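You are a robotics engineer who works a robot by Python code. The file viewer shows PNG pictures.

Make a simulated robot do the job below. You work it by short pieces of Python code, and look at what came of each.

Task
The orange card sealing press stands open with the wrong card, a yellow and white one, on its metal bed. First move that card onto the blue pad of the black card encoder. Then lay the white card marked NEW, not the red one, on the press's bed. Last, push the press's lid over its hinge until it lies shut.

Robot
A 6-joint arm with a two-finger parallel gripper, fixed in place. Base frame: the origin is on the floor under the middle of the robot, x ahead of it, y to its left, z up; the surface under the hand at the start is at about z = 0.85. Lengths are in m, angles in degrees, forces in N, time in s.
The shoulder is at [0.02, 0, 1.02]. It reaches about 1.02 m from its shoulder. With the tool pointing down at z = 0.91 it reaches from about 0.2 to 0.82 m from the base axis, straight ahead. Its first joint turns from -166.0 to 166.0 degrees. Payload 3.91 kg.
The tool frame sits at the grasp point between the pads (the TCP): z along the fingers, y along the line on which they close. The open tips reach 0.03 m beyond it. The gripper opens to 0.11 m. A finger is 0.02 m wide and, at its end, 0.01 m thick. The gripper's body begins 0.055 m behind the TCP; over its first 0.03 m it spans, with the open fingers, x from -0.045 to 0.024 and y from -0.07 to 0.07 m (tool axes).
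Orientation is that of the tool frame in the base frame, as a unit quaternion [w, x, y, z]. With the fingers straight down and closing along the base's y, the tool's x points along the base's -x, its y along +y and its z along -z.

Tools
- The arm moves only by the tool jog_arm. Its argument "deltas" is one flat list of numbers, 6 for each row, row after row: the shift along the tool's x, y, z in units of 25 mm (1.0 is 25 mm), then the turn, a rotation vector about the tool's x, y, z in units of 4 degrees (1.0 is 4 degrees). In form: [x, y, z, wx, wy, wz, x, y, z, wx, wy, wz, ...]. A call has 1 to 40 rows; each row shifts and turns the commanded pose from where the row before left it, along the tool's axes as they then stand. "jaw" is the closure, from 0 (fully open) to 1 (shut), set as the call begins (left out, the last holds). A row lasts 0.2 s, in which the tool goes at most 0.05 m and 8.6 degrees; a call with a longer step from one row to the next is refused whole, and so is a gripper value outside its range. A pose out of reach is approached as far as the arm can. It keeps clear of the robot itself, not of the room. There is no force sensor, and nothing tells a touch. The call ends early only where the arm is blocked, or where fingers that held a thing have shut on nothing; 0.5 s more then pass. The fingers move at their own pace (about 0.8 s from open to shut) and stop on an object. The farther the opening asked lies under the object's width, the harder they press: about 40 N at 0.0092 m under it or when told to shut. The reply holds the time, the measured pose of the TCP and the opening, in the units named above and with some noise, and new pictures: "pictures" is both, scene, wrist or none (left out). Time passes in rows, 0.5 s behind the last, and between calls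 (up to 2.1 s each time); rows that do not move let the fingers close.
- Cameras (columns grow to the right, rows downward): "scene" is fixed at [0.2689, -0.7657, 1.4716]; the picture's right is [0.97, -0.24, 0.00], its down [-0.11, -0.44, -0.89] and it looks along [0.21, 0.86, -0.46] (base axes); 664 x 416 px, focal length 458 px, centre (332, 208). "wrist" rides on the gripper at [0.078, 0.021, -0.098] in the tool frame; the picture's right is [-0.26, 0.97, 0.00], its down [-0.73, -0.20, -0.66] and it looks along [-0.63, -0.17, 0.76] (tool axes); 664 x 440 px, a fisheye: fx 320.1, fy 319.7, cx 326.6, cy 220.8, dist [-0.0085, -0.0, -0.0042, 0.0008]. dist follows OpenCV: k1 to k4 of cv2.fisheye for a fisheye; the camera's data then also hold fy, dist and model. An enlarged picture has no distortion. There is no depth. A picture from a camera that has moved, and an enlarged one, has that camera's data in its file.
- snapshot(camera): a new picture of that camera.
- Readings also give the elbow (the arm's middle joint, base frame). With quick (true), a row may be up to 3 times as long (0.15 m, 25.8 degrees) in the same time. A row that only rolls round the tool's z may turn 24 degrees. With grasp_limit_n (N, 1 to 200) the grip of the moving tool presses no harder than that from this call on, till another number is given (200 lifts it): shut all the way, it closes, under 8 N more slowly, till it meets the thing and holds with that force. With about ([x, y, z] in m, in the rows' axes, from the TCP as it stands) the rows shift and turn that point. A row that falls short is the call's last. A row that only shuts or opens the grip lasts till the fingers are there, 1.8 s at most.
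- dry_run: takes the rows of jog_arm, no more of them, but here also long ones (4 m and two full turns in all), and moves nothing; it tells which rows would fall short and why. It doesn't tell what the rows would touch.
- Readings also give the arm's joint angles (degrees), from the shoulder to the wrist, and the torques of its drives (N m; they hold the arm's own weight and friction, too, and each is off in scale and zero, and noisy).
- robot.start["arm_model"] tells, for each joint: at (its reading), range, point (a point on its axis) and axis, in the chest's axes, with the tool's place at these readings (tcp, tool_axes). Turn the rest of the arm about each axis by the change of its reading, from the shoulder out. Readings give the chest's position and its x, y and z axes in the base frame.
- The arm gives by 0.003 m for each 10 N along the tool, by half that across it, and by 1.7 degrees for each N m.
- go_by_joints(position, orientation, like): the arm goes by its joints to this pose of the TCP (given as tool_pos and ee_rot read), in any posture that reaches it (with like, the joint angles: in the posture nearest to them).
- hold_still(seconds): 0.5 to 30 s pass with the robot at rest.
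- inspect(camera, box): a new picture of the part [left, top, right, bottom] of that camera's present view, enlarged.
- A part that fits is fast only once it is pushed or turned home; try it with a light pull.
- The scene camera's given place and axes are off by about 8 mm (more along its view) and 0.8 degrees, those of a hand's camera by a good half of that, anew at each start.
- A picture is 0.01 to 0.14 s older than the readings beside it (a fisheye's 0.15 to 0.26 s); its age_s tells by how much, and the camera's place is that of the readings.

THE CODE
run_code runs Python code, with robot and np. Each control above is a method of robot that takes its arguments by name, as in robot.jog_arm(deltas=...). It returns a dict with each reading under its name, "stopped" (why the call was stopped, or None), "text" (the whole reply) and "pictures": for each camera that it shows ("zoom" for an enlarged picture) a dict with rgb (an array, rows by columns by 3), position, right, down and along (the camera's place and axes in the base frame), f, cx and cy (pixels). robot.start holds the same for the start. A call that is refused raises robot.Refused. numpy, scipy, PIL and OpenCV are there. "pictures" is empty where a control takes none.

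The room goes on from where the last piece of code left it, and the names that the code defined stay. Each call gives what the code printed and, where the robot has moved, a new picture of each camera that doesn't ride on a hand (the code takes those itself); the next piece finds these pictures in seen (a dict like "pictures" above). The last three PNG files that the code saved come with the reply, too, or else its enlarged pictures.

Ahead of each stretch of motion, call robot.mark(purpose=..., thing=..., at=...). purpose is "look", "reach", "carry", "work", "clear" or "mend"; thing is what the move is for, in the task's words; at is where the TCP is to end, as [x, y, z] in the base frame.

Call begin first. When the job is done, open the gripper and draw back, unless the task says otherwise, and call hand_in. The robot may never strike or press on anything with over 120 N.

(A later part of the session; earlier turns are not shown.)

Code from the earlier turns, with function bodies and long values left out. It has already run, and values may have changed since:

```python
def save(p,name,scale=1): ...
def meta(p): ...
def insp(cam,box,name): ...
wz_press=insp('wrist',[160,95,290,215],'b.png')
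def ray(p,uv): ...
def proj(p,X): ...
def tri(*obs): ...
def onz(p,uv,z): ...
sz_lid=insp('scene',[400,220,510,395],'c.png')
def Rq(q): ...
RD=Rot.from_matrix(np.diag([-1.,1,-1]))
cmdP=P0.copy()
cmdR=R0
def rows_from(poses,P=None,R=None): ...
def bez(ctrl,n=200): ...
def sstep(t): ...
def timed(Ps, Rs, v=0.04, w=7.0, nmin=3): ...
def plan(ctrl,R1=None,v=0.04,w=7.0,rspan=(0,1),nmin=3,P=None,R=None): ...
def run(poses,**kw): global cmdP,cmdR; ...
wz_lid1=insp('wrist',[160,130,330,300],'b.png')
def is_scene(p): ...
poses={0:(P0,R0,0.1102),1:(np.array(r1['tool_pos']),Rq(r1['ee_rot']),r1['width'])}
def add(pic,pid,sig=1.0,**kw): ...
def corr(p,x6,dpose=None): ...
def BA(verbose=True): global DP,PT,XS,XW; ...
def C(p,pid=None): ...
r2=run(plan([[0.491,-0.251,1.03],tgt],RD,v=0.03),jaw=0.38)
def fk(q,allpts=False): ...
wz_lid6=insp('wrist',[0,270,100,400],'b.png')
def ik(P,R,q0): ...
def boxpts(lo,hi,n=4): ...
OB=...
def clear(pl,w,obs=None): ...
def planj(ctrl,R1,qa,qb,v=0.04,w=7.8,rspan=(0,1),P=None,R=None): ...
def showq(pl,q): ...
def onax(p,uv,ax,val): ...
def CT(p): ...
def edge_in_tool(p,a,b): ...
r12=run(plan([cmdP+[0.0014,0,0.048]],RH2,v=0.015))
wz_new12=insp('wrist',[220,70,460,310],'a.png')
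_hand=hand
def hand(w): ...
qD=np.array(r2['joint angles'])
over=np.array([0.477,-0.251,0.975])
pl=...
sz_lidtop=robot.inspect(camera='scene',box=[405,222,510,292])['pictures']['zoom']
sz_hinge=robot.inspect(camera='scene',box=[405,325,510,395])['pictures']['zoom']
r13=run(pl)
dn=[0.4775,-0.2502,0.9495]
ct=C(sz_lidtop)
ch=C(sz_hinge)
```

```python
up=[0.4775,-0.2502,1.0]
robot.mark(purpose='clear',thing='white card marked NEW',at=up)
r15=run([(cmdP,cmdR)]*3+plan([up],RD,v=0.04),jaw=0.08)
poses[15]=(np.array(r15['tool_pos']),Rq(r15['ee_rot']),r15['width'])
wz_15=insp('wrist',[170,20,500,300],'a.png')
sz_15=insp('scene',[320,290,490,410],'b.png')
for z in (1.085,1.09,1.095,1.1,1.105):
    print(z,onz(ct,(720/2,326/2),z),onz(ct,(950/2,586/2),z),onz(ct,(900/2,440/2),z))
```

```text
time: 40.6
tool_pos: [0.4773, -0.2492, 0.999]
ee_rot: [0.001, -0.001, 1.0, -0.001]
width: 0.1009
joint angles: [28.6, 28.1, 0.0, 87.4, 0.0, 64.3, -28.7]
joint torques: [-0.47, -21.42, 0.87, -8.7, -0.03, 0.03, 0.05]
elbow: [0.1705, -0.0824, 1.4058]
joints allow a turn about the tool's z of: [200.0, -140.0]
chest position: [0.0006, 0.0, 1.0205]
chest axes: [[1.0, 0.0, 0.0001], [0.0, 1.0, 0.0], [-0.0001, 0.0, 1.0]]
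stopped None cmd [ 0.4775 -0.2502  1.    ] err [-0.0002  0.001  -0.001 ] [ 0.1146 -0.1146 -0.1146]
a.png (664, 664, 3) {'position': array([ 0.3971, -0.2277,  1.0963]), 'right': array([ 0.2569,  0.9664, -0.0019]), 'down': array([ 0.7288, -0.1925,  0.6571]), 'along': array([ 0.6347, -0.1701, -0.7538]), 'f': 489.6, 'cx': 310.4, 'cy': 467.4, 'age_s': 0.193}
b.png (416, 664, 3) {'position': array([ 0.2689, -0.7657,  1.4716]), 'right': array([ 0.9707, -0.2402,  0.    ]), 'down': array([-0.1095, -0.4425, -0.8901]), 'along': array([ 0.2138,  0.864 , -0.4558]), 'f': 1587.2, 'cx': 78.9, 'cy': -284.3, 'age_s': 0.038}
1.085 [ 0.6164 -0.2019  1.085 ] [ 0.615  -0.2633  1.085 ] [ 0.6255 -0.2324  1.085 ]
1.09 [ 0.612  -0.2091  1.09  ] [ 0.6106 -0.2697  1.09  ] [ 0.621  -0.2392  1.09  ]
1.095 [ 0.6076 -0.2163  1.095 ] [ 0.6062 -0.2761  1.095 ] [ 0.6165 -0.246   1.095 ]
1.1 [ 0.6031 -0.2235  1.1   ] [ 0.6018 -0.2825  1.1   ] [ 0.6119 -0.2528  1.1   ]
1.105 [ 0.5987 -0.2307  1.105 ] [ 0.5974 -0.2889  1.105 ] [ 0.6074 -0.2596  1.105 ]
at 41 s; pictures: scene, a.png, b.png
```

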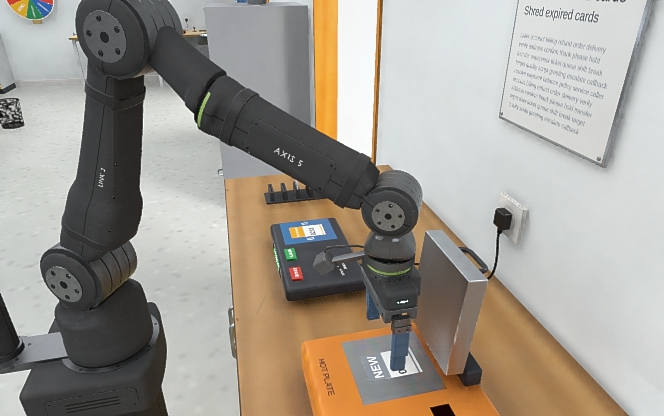

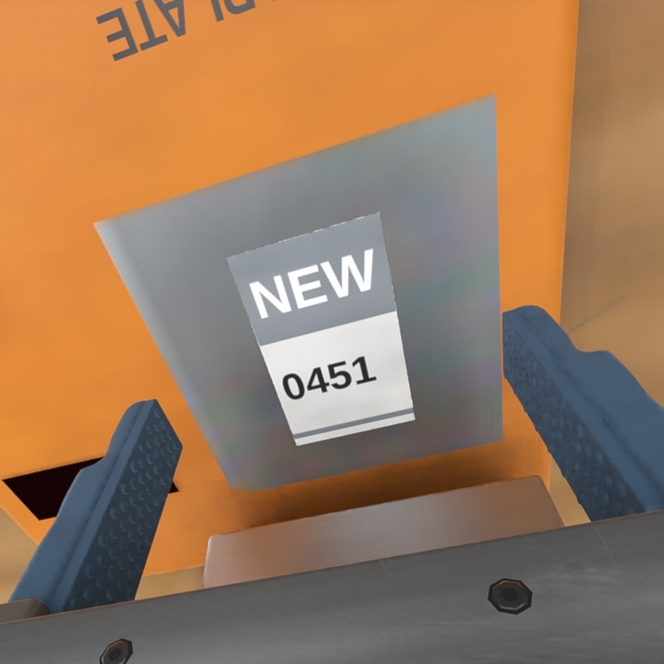

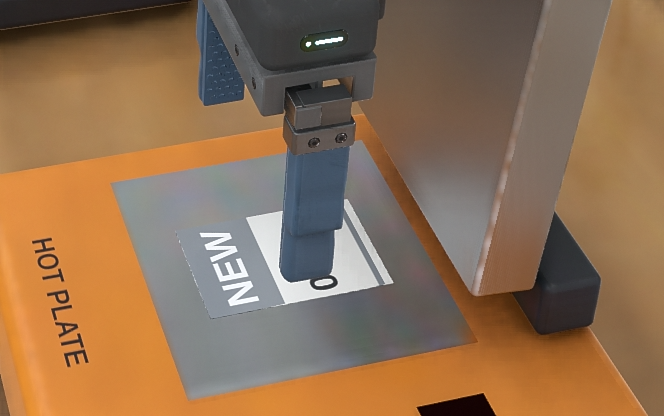

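```python
c=C(wz_15)
print([onz(c,uv,0.92) for uv in [(226,257),(380,212),(414,420),(296,446),(93,223),(496,95)]])
H=np.array([0.5735,-0.2504,0.95])
def lidframe(a):
    a=np.radians(a);return np.array([-np.cos(a),0,np.sin(a)]),np.array([np.sin(a),0,np.cos(a)])
def hand(w): 
    return np.vstack([_hand(w),boxpts([-.01,w/2,-.055],[.01,w/2+.012,.03],12),boxpts([-.01,-w/2-.012,-.055],[.01,-w/2,.03],12)])
def liddist(p,r,w,a=95.3):
    u,n=lidframe(a);X=p+r.apply(hand(w))-H;L=np.c_[X@u,X[:,1],X@n]
    return [round(float(np.linalg.norm(np.maximum(0,np.maximum(np.array(lo)-L,L-np.array(hi))),axis=1).min()),3) for lo,hi in (([0,-.07,-.028],[.165,.07,0]),([.145,-.034,0],[.155,.034,.032]))]
beh=np.array([0.617,-0.2508,1.112])
pl=plan([[0.472,-0.2505,1.22],[0.63,-0.2508,1.24],beh],RD,v=0.04)
for p,r in pl: print(p,liddist(p,r,0.1))
print(robot.dry_run(deltas=rows_from(pl))['text'])
```

```text
[array([ 0.4449, -0.2778,  0.92  ]), array([ 0.445 , -0.2232,  0.92  ]), array([ 0.5319, -0.2234,  0.92  ]), array([ 0.5322, -0.2779,  0.92  ]), array([ 0.4228, -0.3168,  0.92  ]), array([ 0.4233, -0.1853,  0.92  ])]
[ 0.4774 -0.2502  1.0062] [0.033, 0.065]
[ 0.4776 -0.2502  1.0249] [0.035, 0.064]
[ 0.4799 -0.2503  1.0559] [0.035, 0.063]
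[ 0.4866 -0.2503  1.0926] [0.042, 0.071]
[ 0.4986 -0.2504  1.1279] [0.05, 0.08]
[ 0.5176 -0.2505  1.1599] [0.036, 0.067]
[ 0.5455 -0.2506  1.1843] [0.038, 0.062]
[ 0.5815 -0.2507  1.1899] [0.044, 0.058]
[ 0.6092 -0.2508  1.1667] [0.025, 0.037]
[ 0.6173 -0.2508  1.1368] [0.019, 0.016]
[ 0.6175 -0.2508  1.1182] [0.019, 0.016]
[ 0.617  -0.2508  1.112 ] [0.018, 0.016]
every row is in reach
at 41 s; pictures: scene
```

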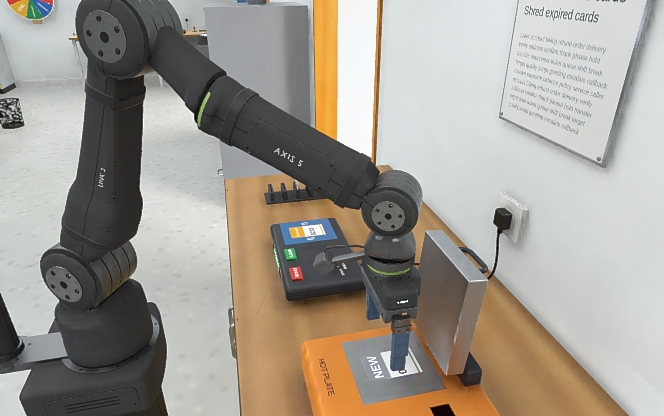

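```python
robot.mark(purpose='reach',thing="press's lid",at=list(beh))
r16=run(pl)
w16=robot.snapshot(camera='wrist')['pictures']['wrist'];save(w16,'w.png',2)
sz_16=insp('scene',[390,170,560,300],'b.png')
u,n=lidframe(95.3)
for sy in (-1,1):
    for d in (0,-0.028): print(2*proj(C(w16),H+0.163*u+d*n+[0,sy*0.07,0]))
```

```text
time: 43.3
tool_pos: [0.6167, -0.2503, 1.1087]
ee_rot: [0.001, -0.001, 1.0, -0.001]
width: 0.1009
joint angles: [22.9, 40.2, 0.0, 52.0, 0.0, 87.7, -22.9]
joint torques: [-0.77, -28.68, 0.75, -9.57, 0.05, -0.09, 0.05]
elbow: [0.2499, -0.0962, 1.3621]
joints allow a turn about the tool's z of: [190.0, -150.0]
chest position: [0.0008, 0.0, 1.0205]
chest axes: [[1.0, 0.0, -0.0001], [0.0, 1.0, 0.0], [0.0001, 0.0, 1.0]]
stopped None cmd [ 0.617  -0.2508  1.112 ] err [-0.0003  0.0005 -0.0033] [ 0.1146 -0.1146 -0.1146]
b.png (416, 664, 3) {'position': array([ 0.2689, -0.7657,  1.4716]), 'right': array([ 0.9707, -0.2402,  0.    ]), 'down': array([-0.1095, -0.4425, -0.8901]), 'along': array([ 0.2138,  0.864 , -0.4558]), 'f': 1465.1, 'cx': -125.6, 'cy': 121.6, 'age_s': 0.037}
[316.4341 396.0696]
[240.2119 289.6242]
[1035.3061  227.9411]
[1039.4469   76.463 ]
at 43 s; pictures: scene, w.png, b.png
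```

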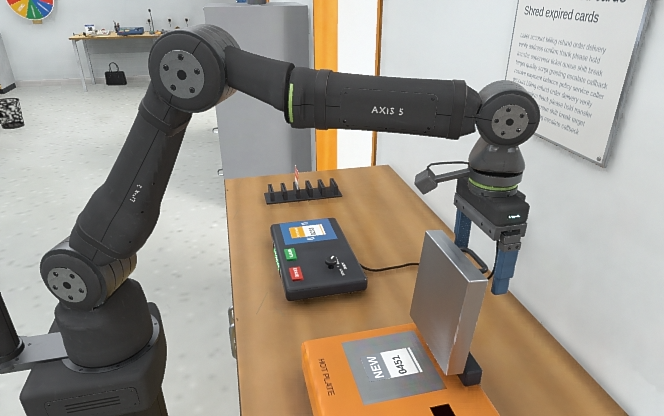

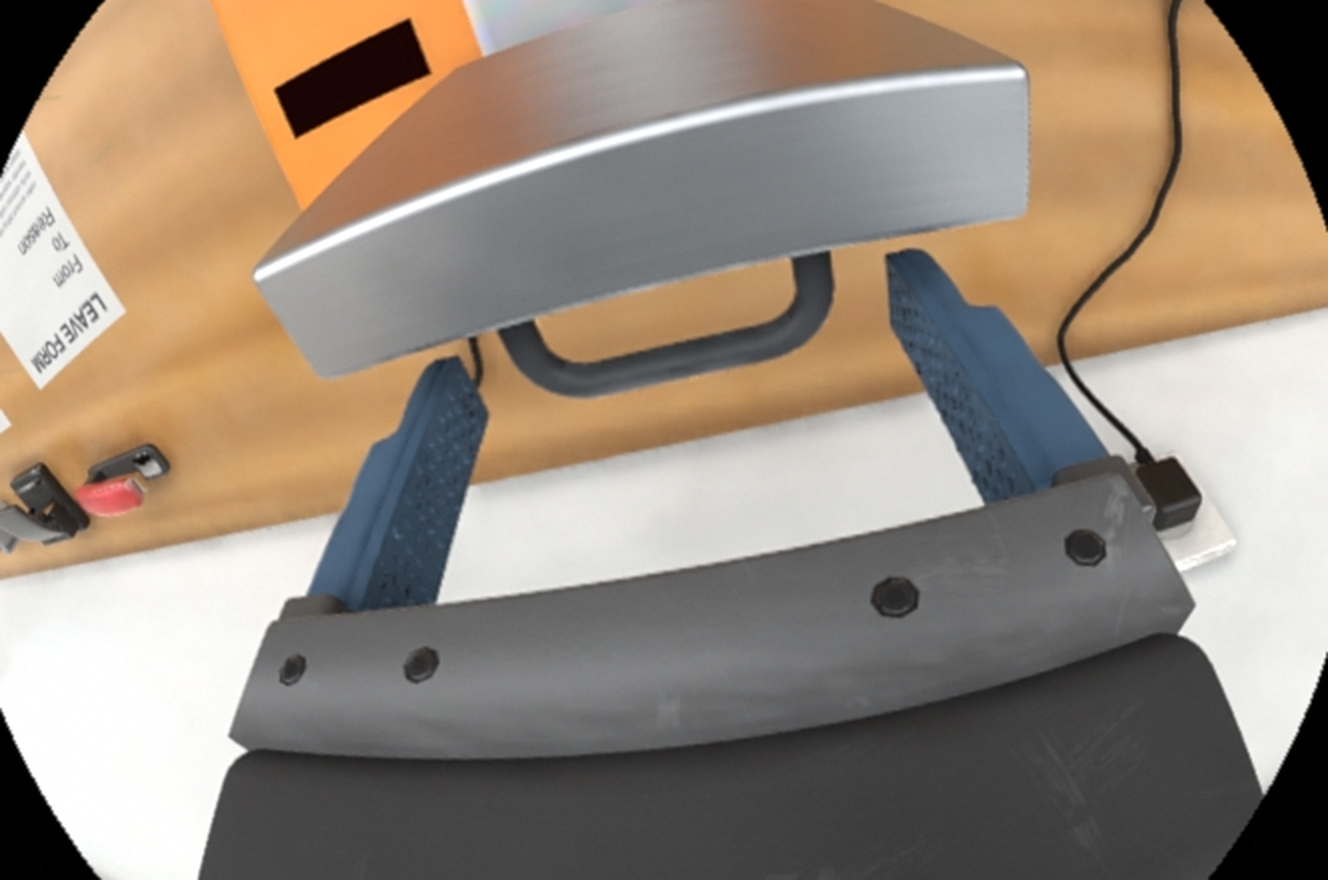

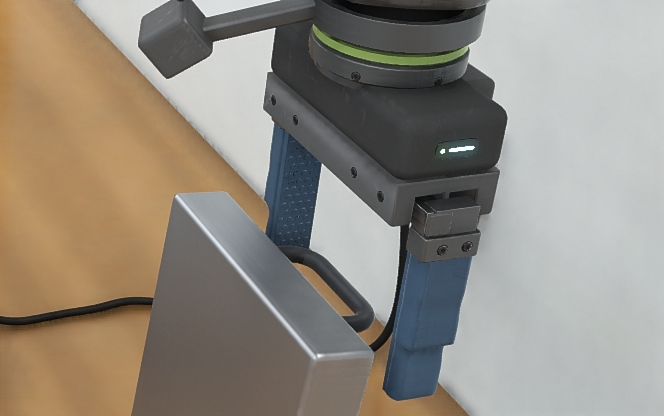

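```python
def arcP(a,r=0.132):
    u,n=lidframe(a);p=H+r*u+[0.01,0,0.03];p[1]=-0.2508;return p
Ps=np.vstack([np.linspace(cmdP,arcP(95),20)[:-1],[arcP(a) for a in np.linspace(95,55,80)]])
pl=timed(Ps,[RD]*len(Ps),v=0.013)
robot.mark(purpose='work',thing="press's lid",at=list(arcP(55)))
r17=run(pl)
w17=robot.snapshot(camera='wrist')['pictures']['wrist'];save(w17,'w.png',2)
sz_17=insp('scene',[310,230,520,410],'b.png')
```

```text
time: 46.0
tool_pos: [0.5073, -0.2498, 1.0892]
ee_rot: [0.0, 0.0, 1.0, 0.0]
width: 0.1009
joint angles: [27.1, 27.0, 0.0, 75.4, 0.0, 77.7, -27.1]
joint torques: [-0.31, -21.23, 0.98, -8.42, 0.0, 0.12, 0.04]
elbow: [0.165, -0.0749, 1.4089]
joints allow a turn about the tool's z of: [200.0, -140.0]
chest position: [0.0007, 0.0, 1.0205]
chest axes: [[1.0, 0.0, 0.0], [0.0, 1.0, 0.0], [0.0, 0.0, 1.0]]
stopped None cmd [ 0.5078 -0.2508  1.0881] err [-0.0005  0.001   0.0011] [0. 0. 0.]
b.png (416, 664, 3) {'position': array([ 0.2689, -0.7657,  1.4716]), 'right': array([ 0.9707, -0.2402,  0.    ]), 'down': array([-0.1095, -0.4425, -0.8901]), 'along': array([ 0.2138,  0.864 , -0.4558]), 'f': 1058.1, 'cx': 140.2, 'cy': -50.8, 'age_s': 0.035}
at 46 s; pictures: scene, w.png, b.png
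```

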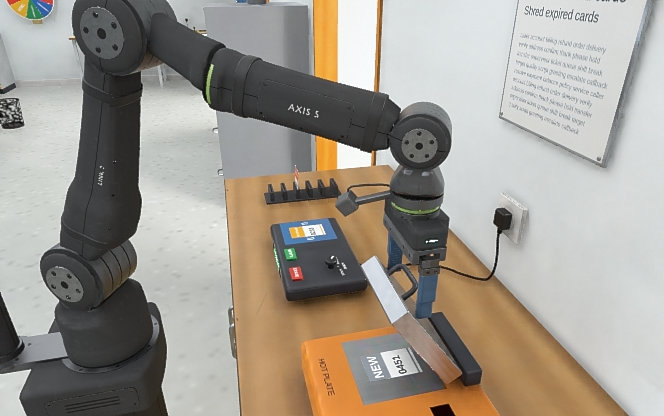

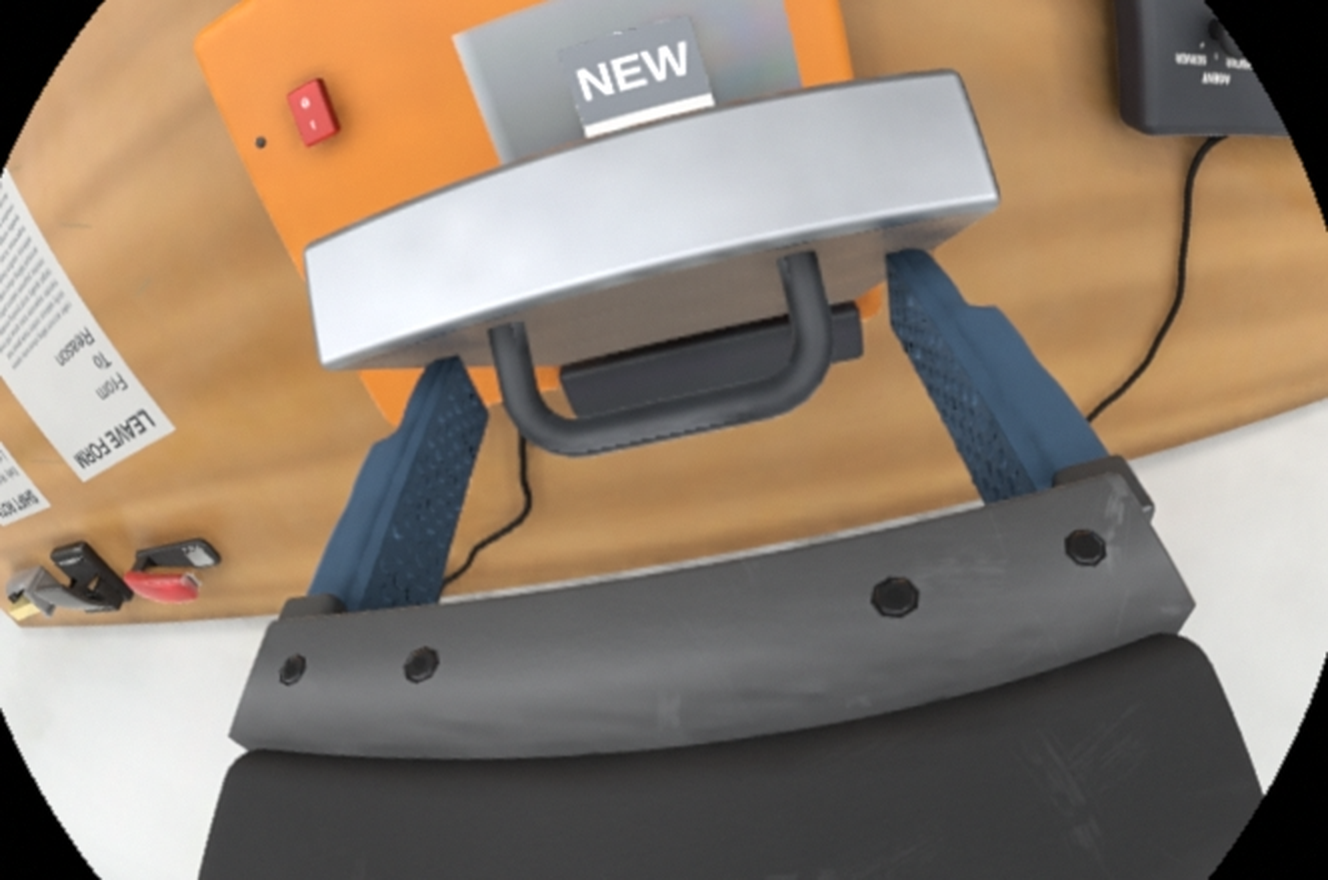

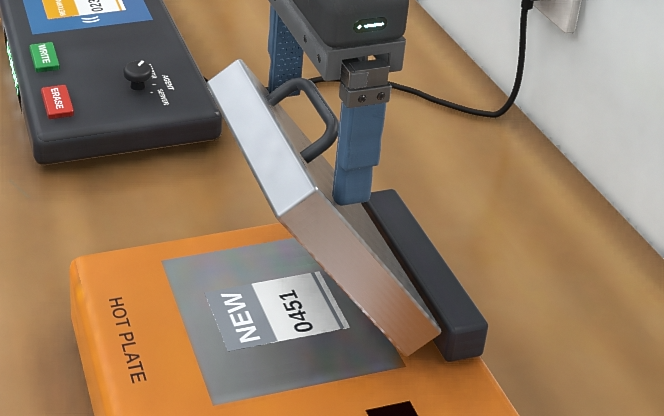

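```python
c=C(sz_17)
print([onax(c,uv,1,-0.3204) for uv in [(278,218),(317,189),(406,358),(442,331)]])
Ps=np.array([arcP(a) for a in np.linspace(55,-0.4,100)])
pl=timed(Ps,[RD]*len(Ps),v=0.013)
robot.mark(purpose='work',thing="press's lid",at=list(Ps[-1]))
r18=run(pl)
w18=robot.snapshot(camera='wrist')['pictures']['wrist'];save(w18,'w.png',2)
sz_18=robot.inspect(camera='scene',box=[320,300,490,416])['pictures']['zoom'];save(sz_18,'b.png',2)
```

```text
[array([ 0.4572, -0.3204,  1.0668]), array([ 0.4792, -0.3204,  1.083 ]), array([ 0.5503, -0.3204,  0.9338]), array([ 0.5728, -0.3204,  0.9515])]
time: 48.9
tool_pos: [0.4504, -0.2507, 0.9814]
ee_rot: [-0.001, -0.001, 1.0, 0.001]
width: 0.1009
joint angles: [30.1, 27.1, 0.0, 92.2, -0.1, 60.9, -30.1]
joint torques: [-0.33, -16.5, 1.11, -6.63, -0.05, -0.25, 0.05]
elbow: [0.1611, -0.0827, 1.409]
joints allow a turn about the tool's z of: [200.0, -140.0]
chest position: [0.0006, 0.0001, 1.0205]
chest axes: [[1.0, 0.0, 0.0002], [0.0, 1.0, -0.0001], [-0.0002, 0.0001, 1.0]]
stopped None cmd [ 0.4515 -0.2508  0.9791] err [-0.0011  0.0001  0.0023] [-0.1146  0.1146 -0.1146]
at 49 s; pictures: scene, w.png, b.png
```

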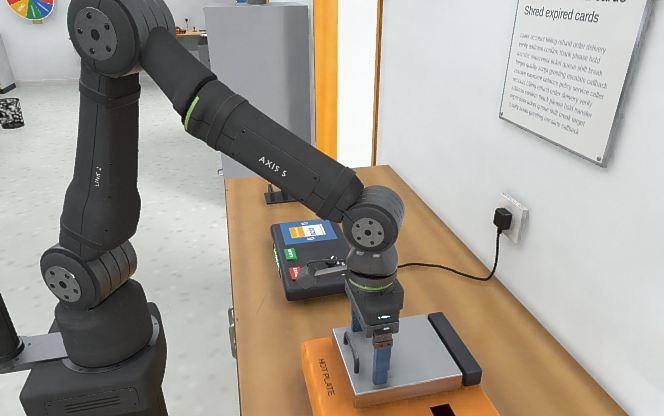

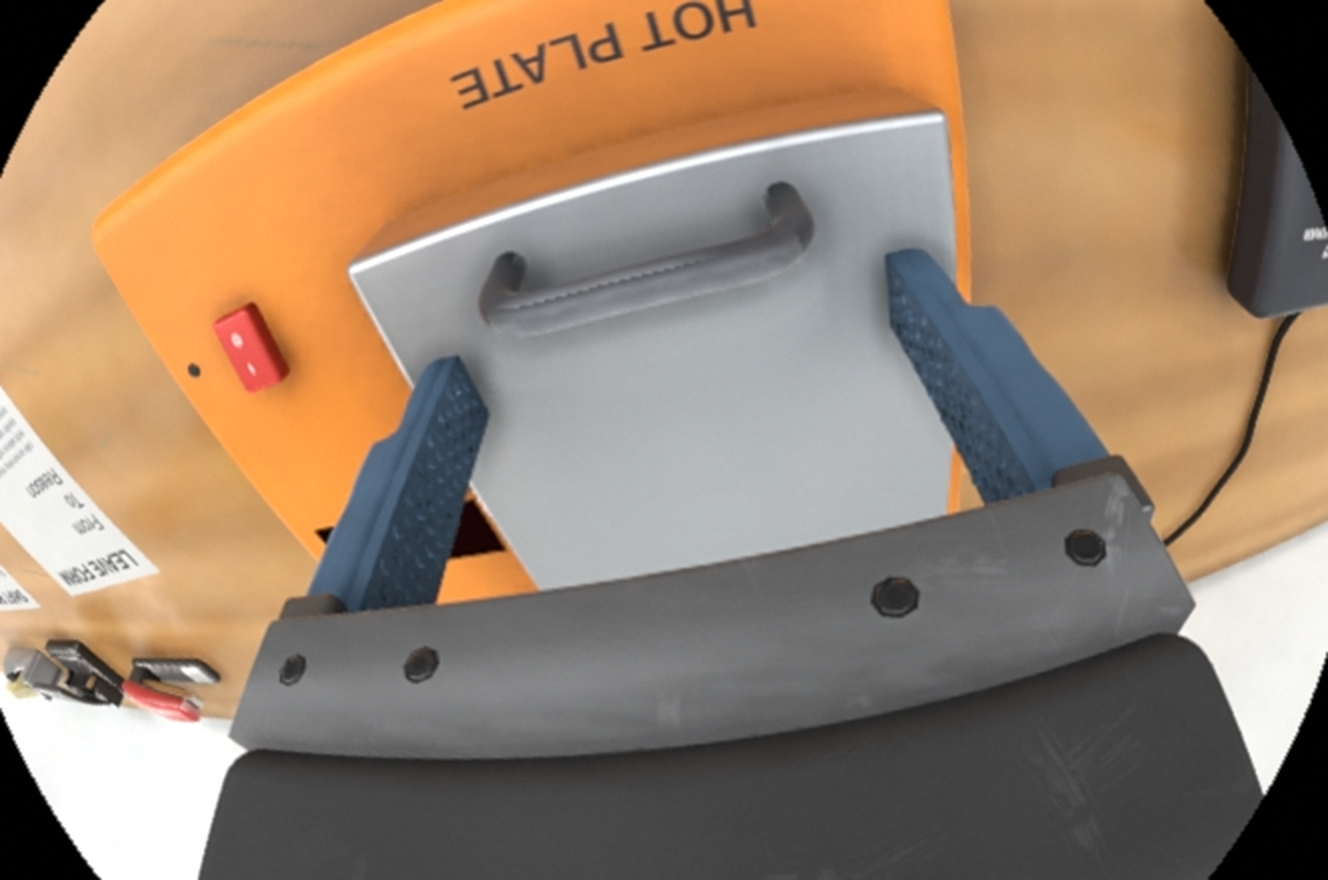

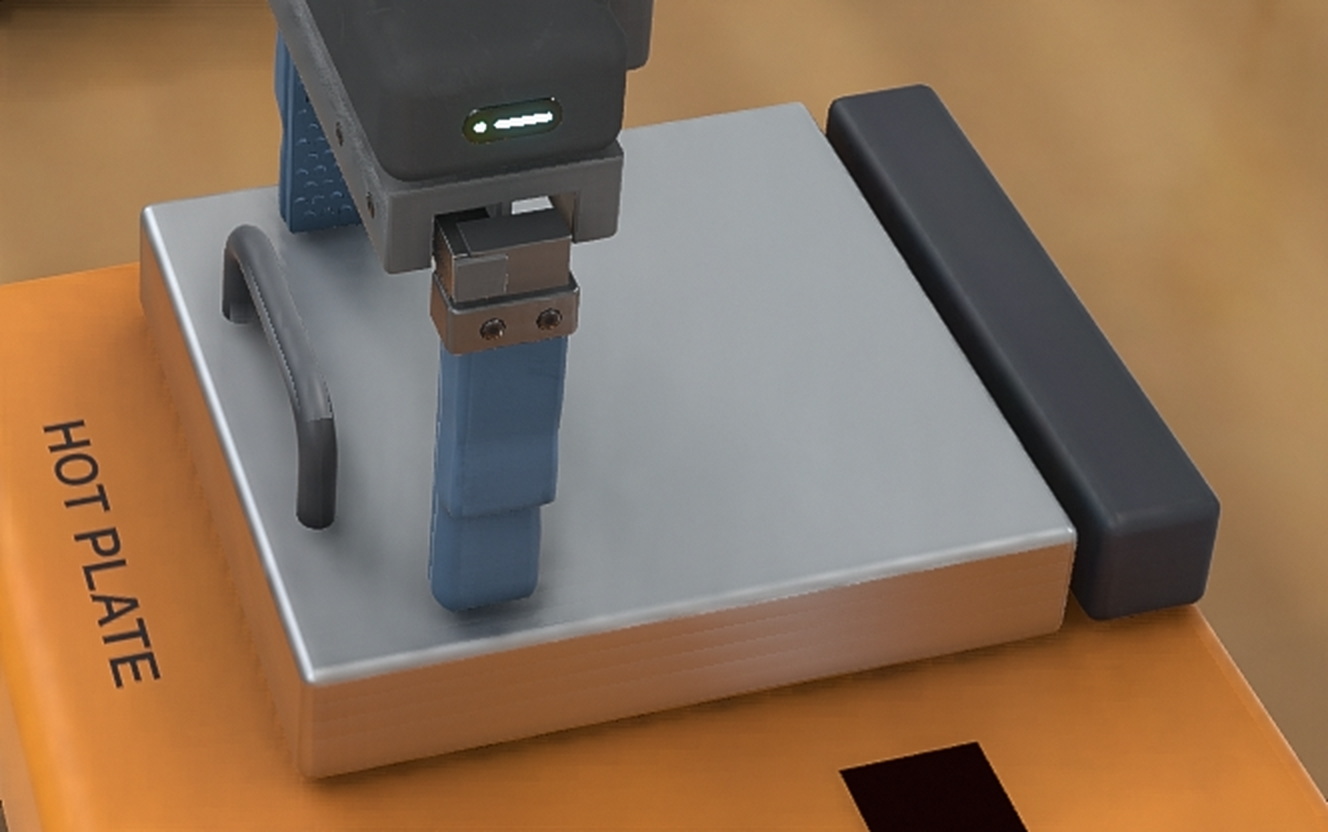

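```python
end=[0.43,-0.24,1.14]
robot.mark(purpose='clear',thing="press's lid",at=end)
r19=run(plan([[0.4515,-0.2508,1.07],end],RD,v=0.04),jaw=0.0)
sz_19=robot.inspect(camera='scene',box=[320,300,490,416])['pictures']['zoom'];save(sz_19,'a.png',2)
sz_19b=insp('scene',[240,160,390,310],'b.png')
w19=robot.snapshot(camera='wrist')['pictures']['wrist'];save(w19,'w.png',2)
c=C(sz_18);print([onax(c,np.array(uv)/2,1,-0.3204) for uv in [(308,683),(1078,535)]])
```

```text
time: 50.9
tool_pos: [0.4292, -0.2407, 1.1402]
ee_rot: [-0.001, -0.001, 1.0, 0.001]
width: 0.1096
joint angles: [30.5, 15.6, 0.0, 82.7, -0.1, 81.8, -30.4]
joint torques: [-1.06, -16.35, 0.94, -9.44, -0.05, -0.01, 0.04]
elbow: [0.0912, -0.0421, 1.4291]
joints allow a turn about the tool's z of: [200.0, -140.0]
chest position: [0.0007, 0.0, 1.0205]
chest axes: [[1.0, 0.0, 0.0], [0.0, 1.0, 0.0], [0.0, 0.0, 1.0]]
stopped None cmd [ 0.43 -0.24  1.14] err [-0.0008 -0.0007  0.0002] [-0.1146  0.1146 -0.1146]
b.png (416, 664, 3) {'position': array([ 0.2689, -0.7657,  1.4716]), 'right': array([ 0.9707, -0.2402,  0.    ]), 'down': array([-0.1095, -0.4425, -0.8901]), 'along': array([ 0.2138,  0.864 , -0.4558]), 'f': 1269.7, 'cx': 379.1, 'cy': 133.1, 'age_s': 0.033}
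[array([ 0.4106, -0.3204,  0.9503]), array([ 0.5734, -0.3204,  0.9486])]
at 51 s; pictures: scene, a.png, b.png, w.png
```

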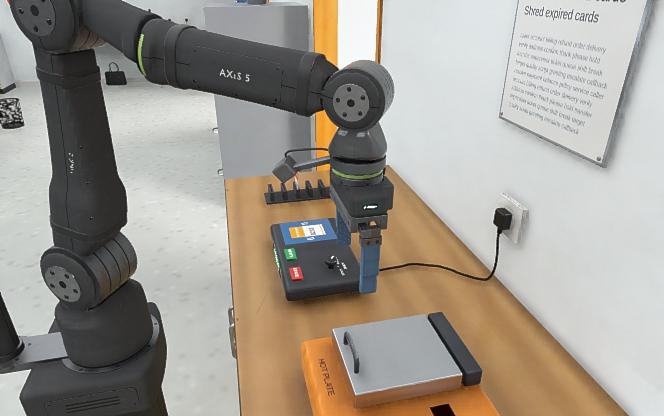

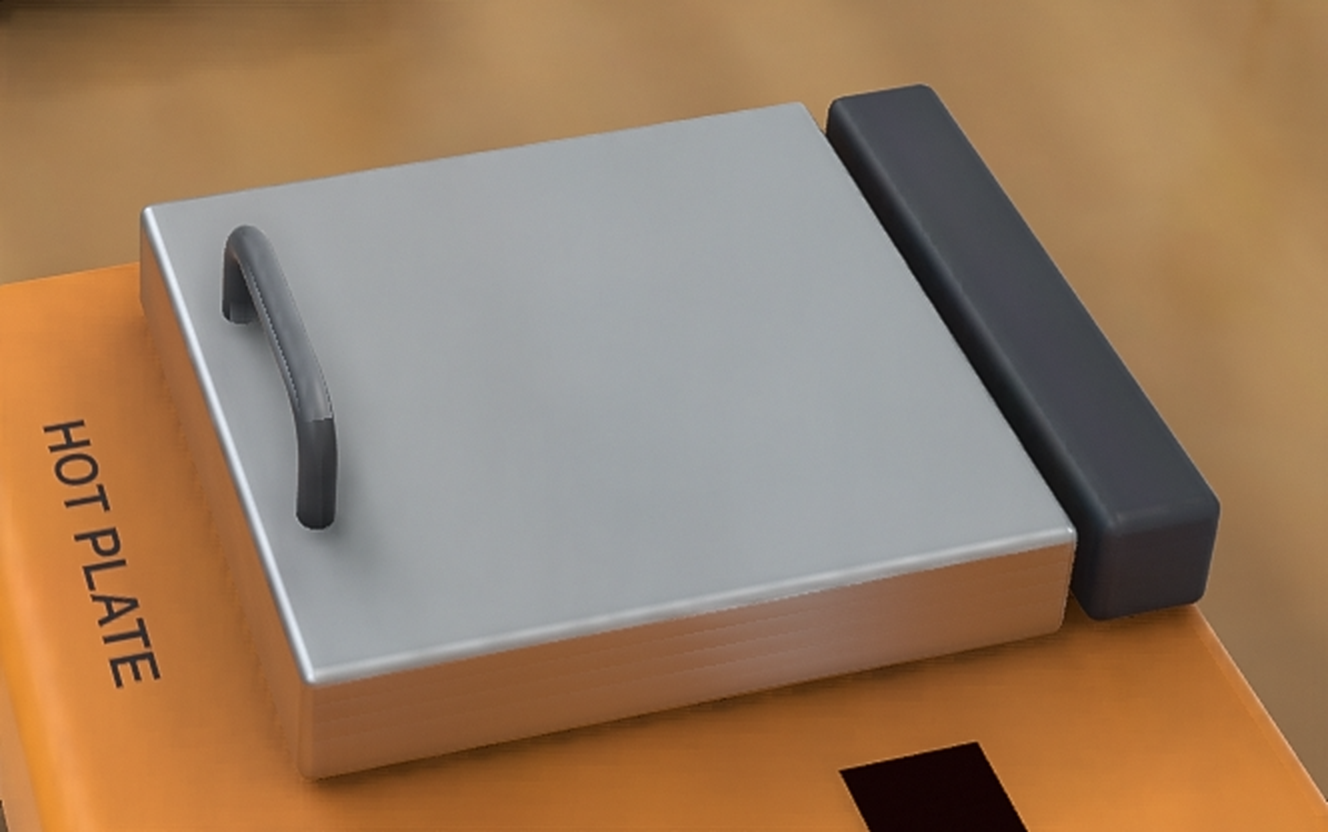

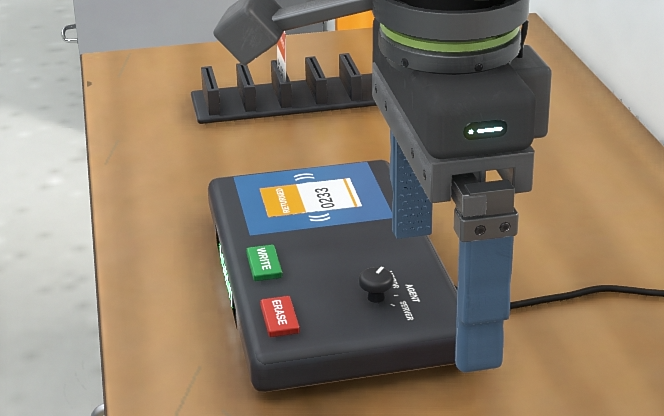

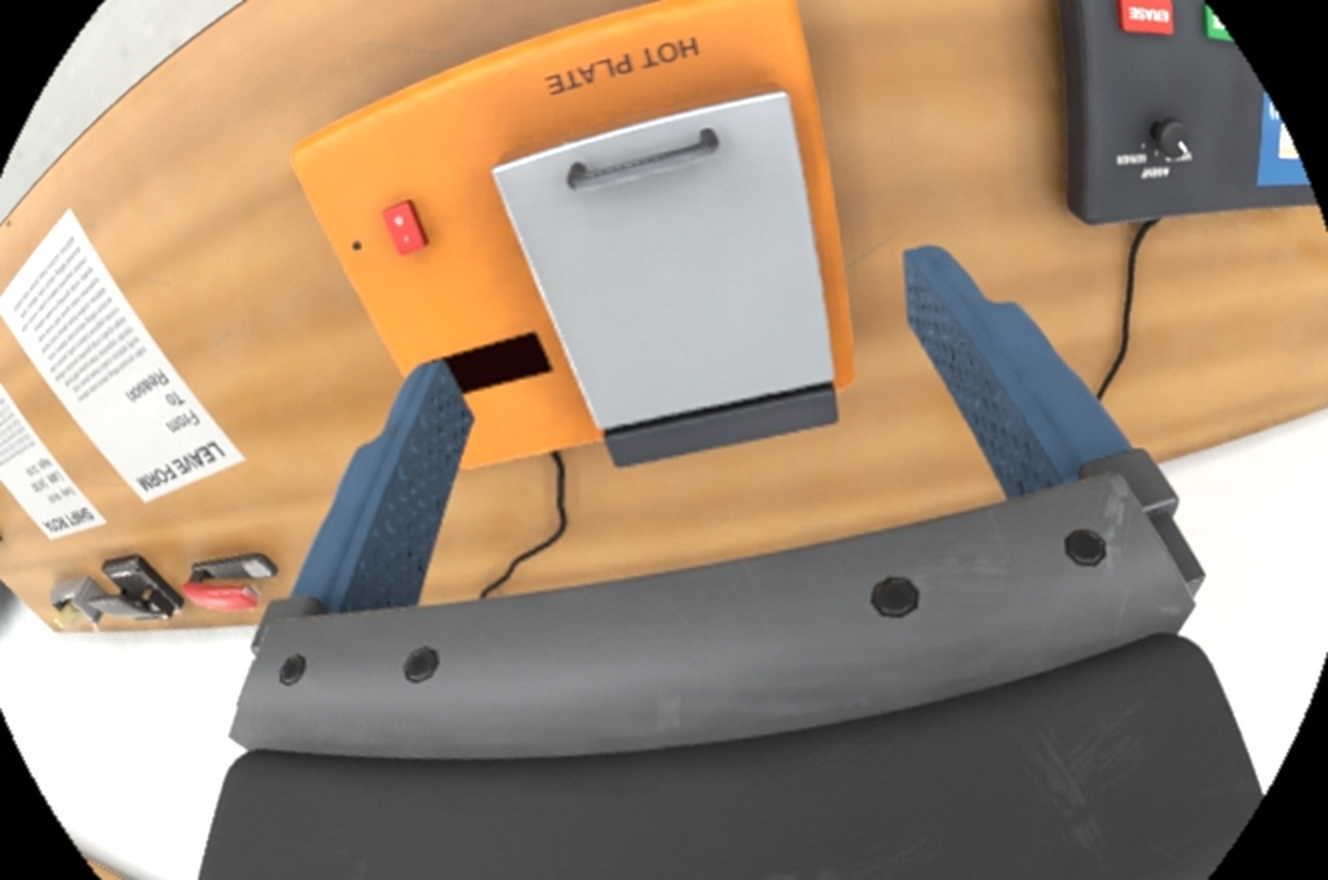

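Request:
hand_in()

```text
Handed in.
```

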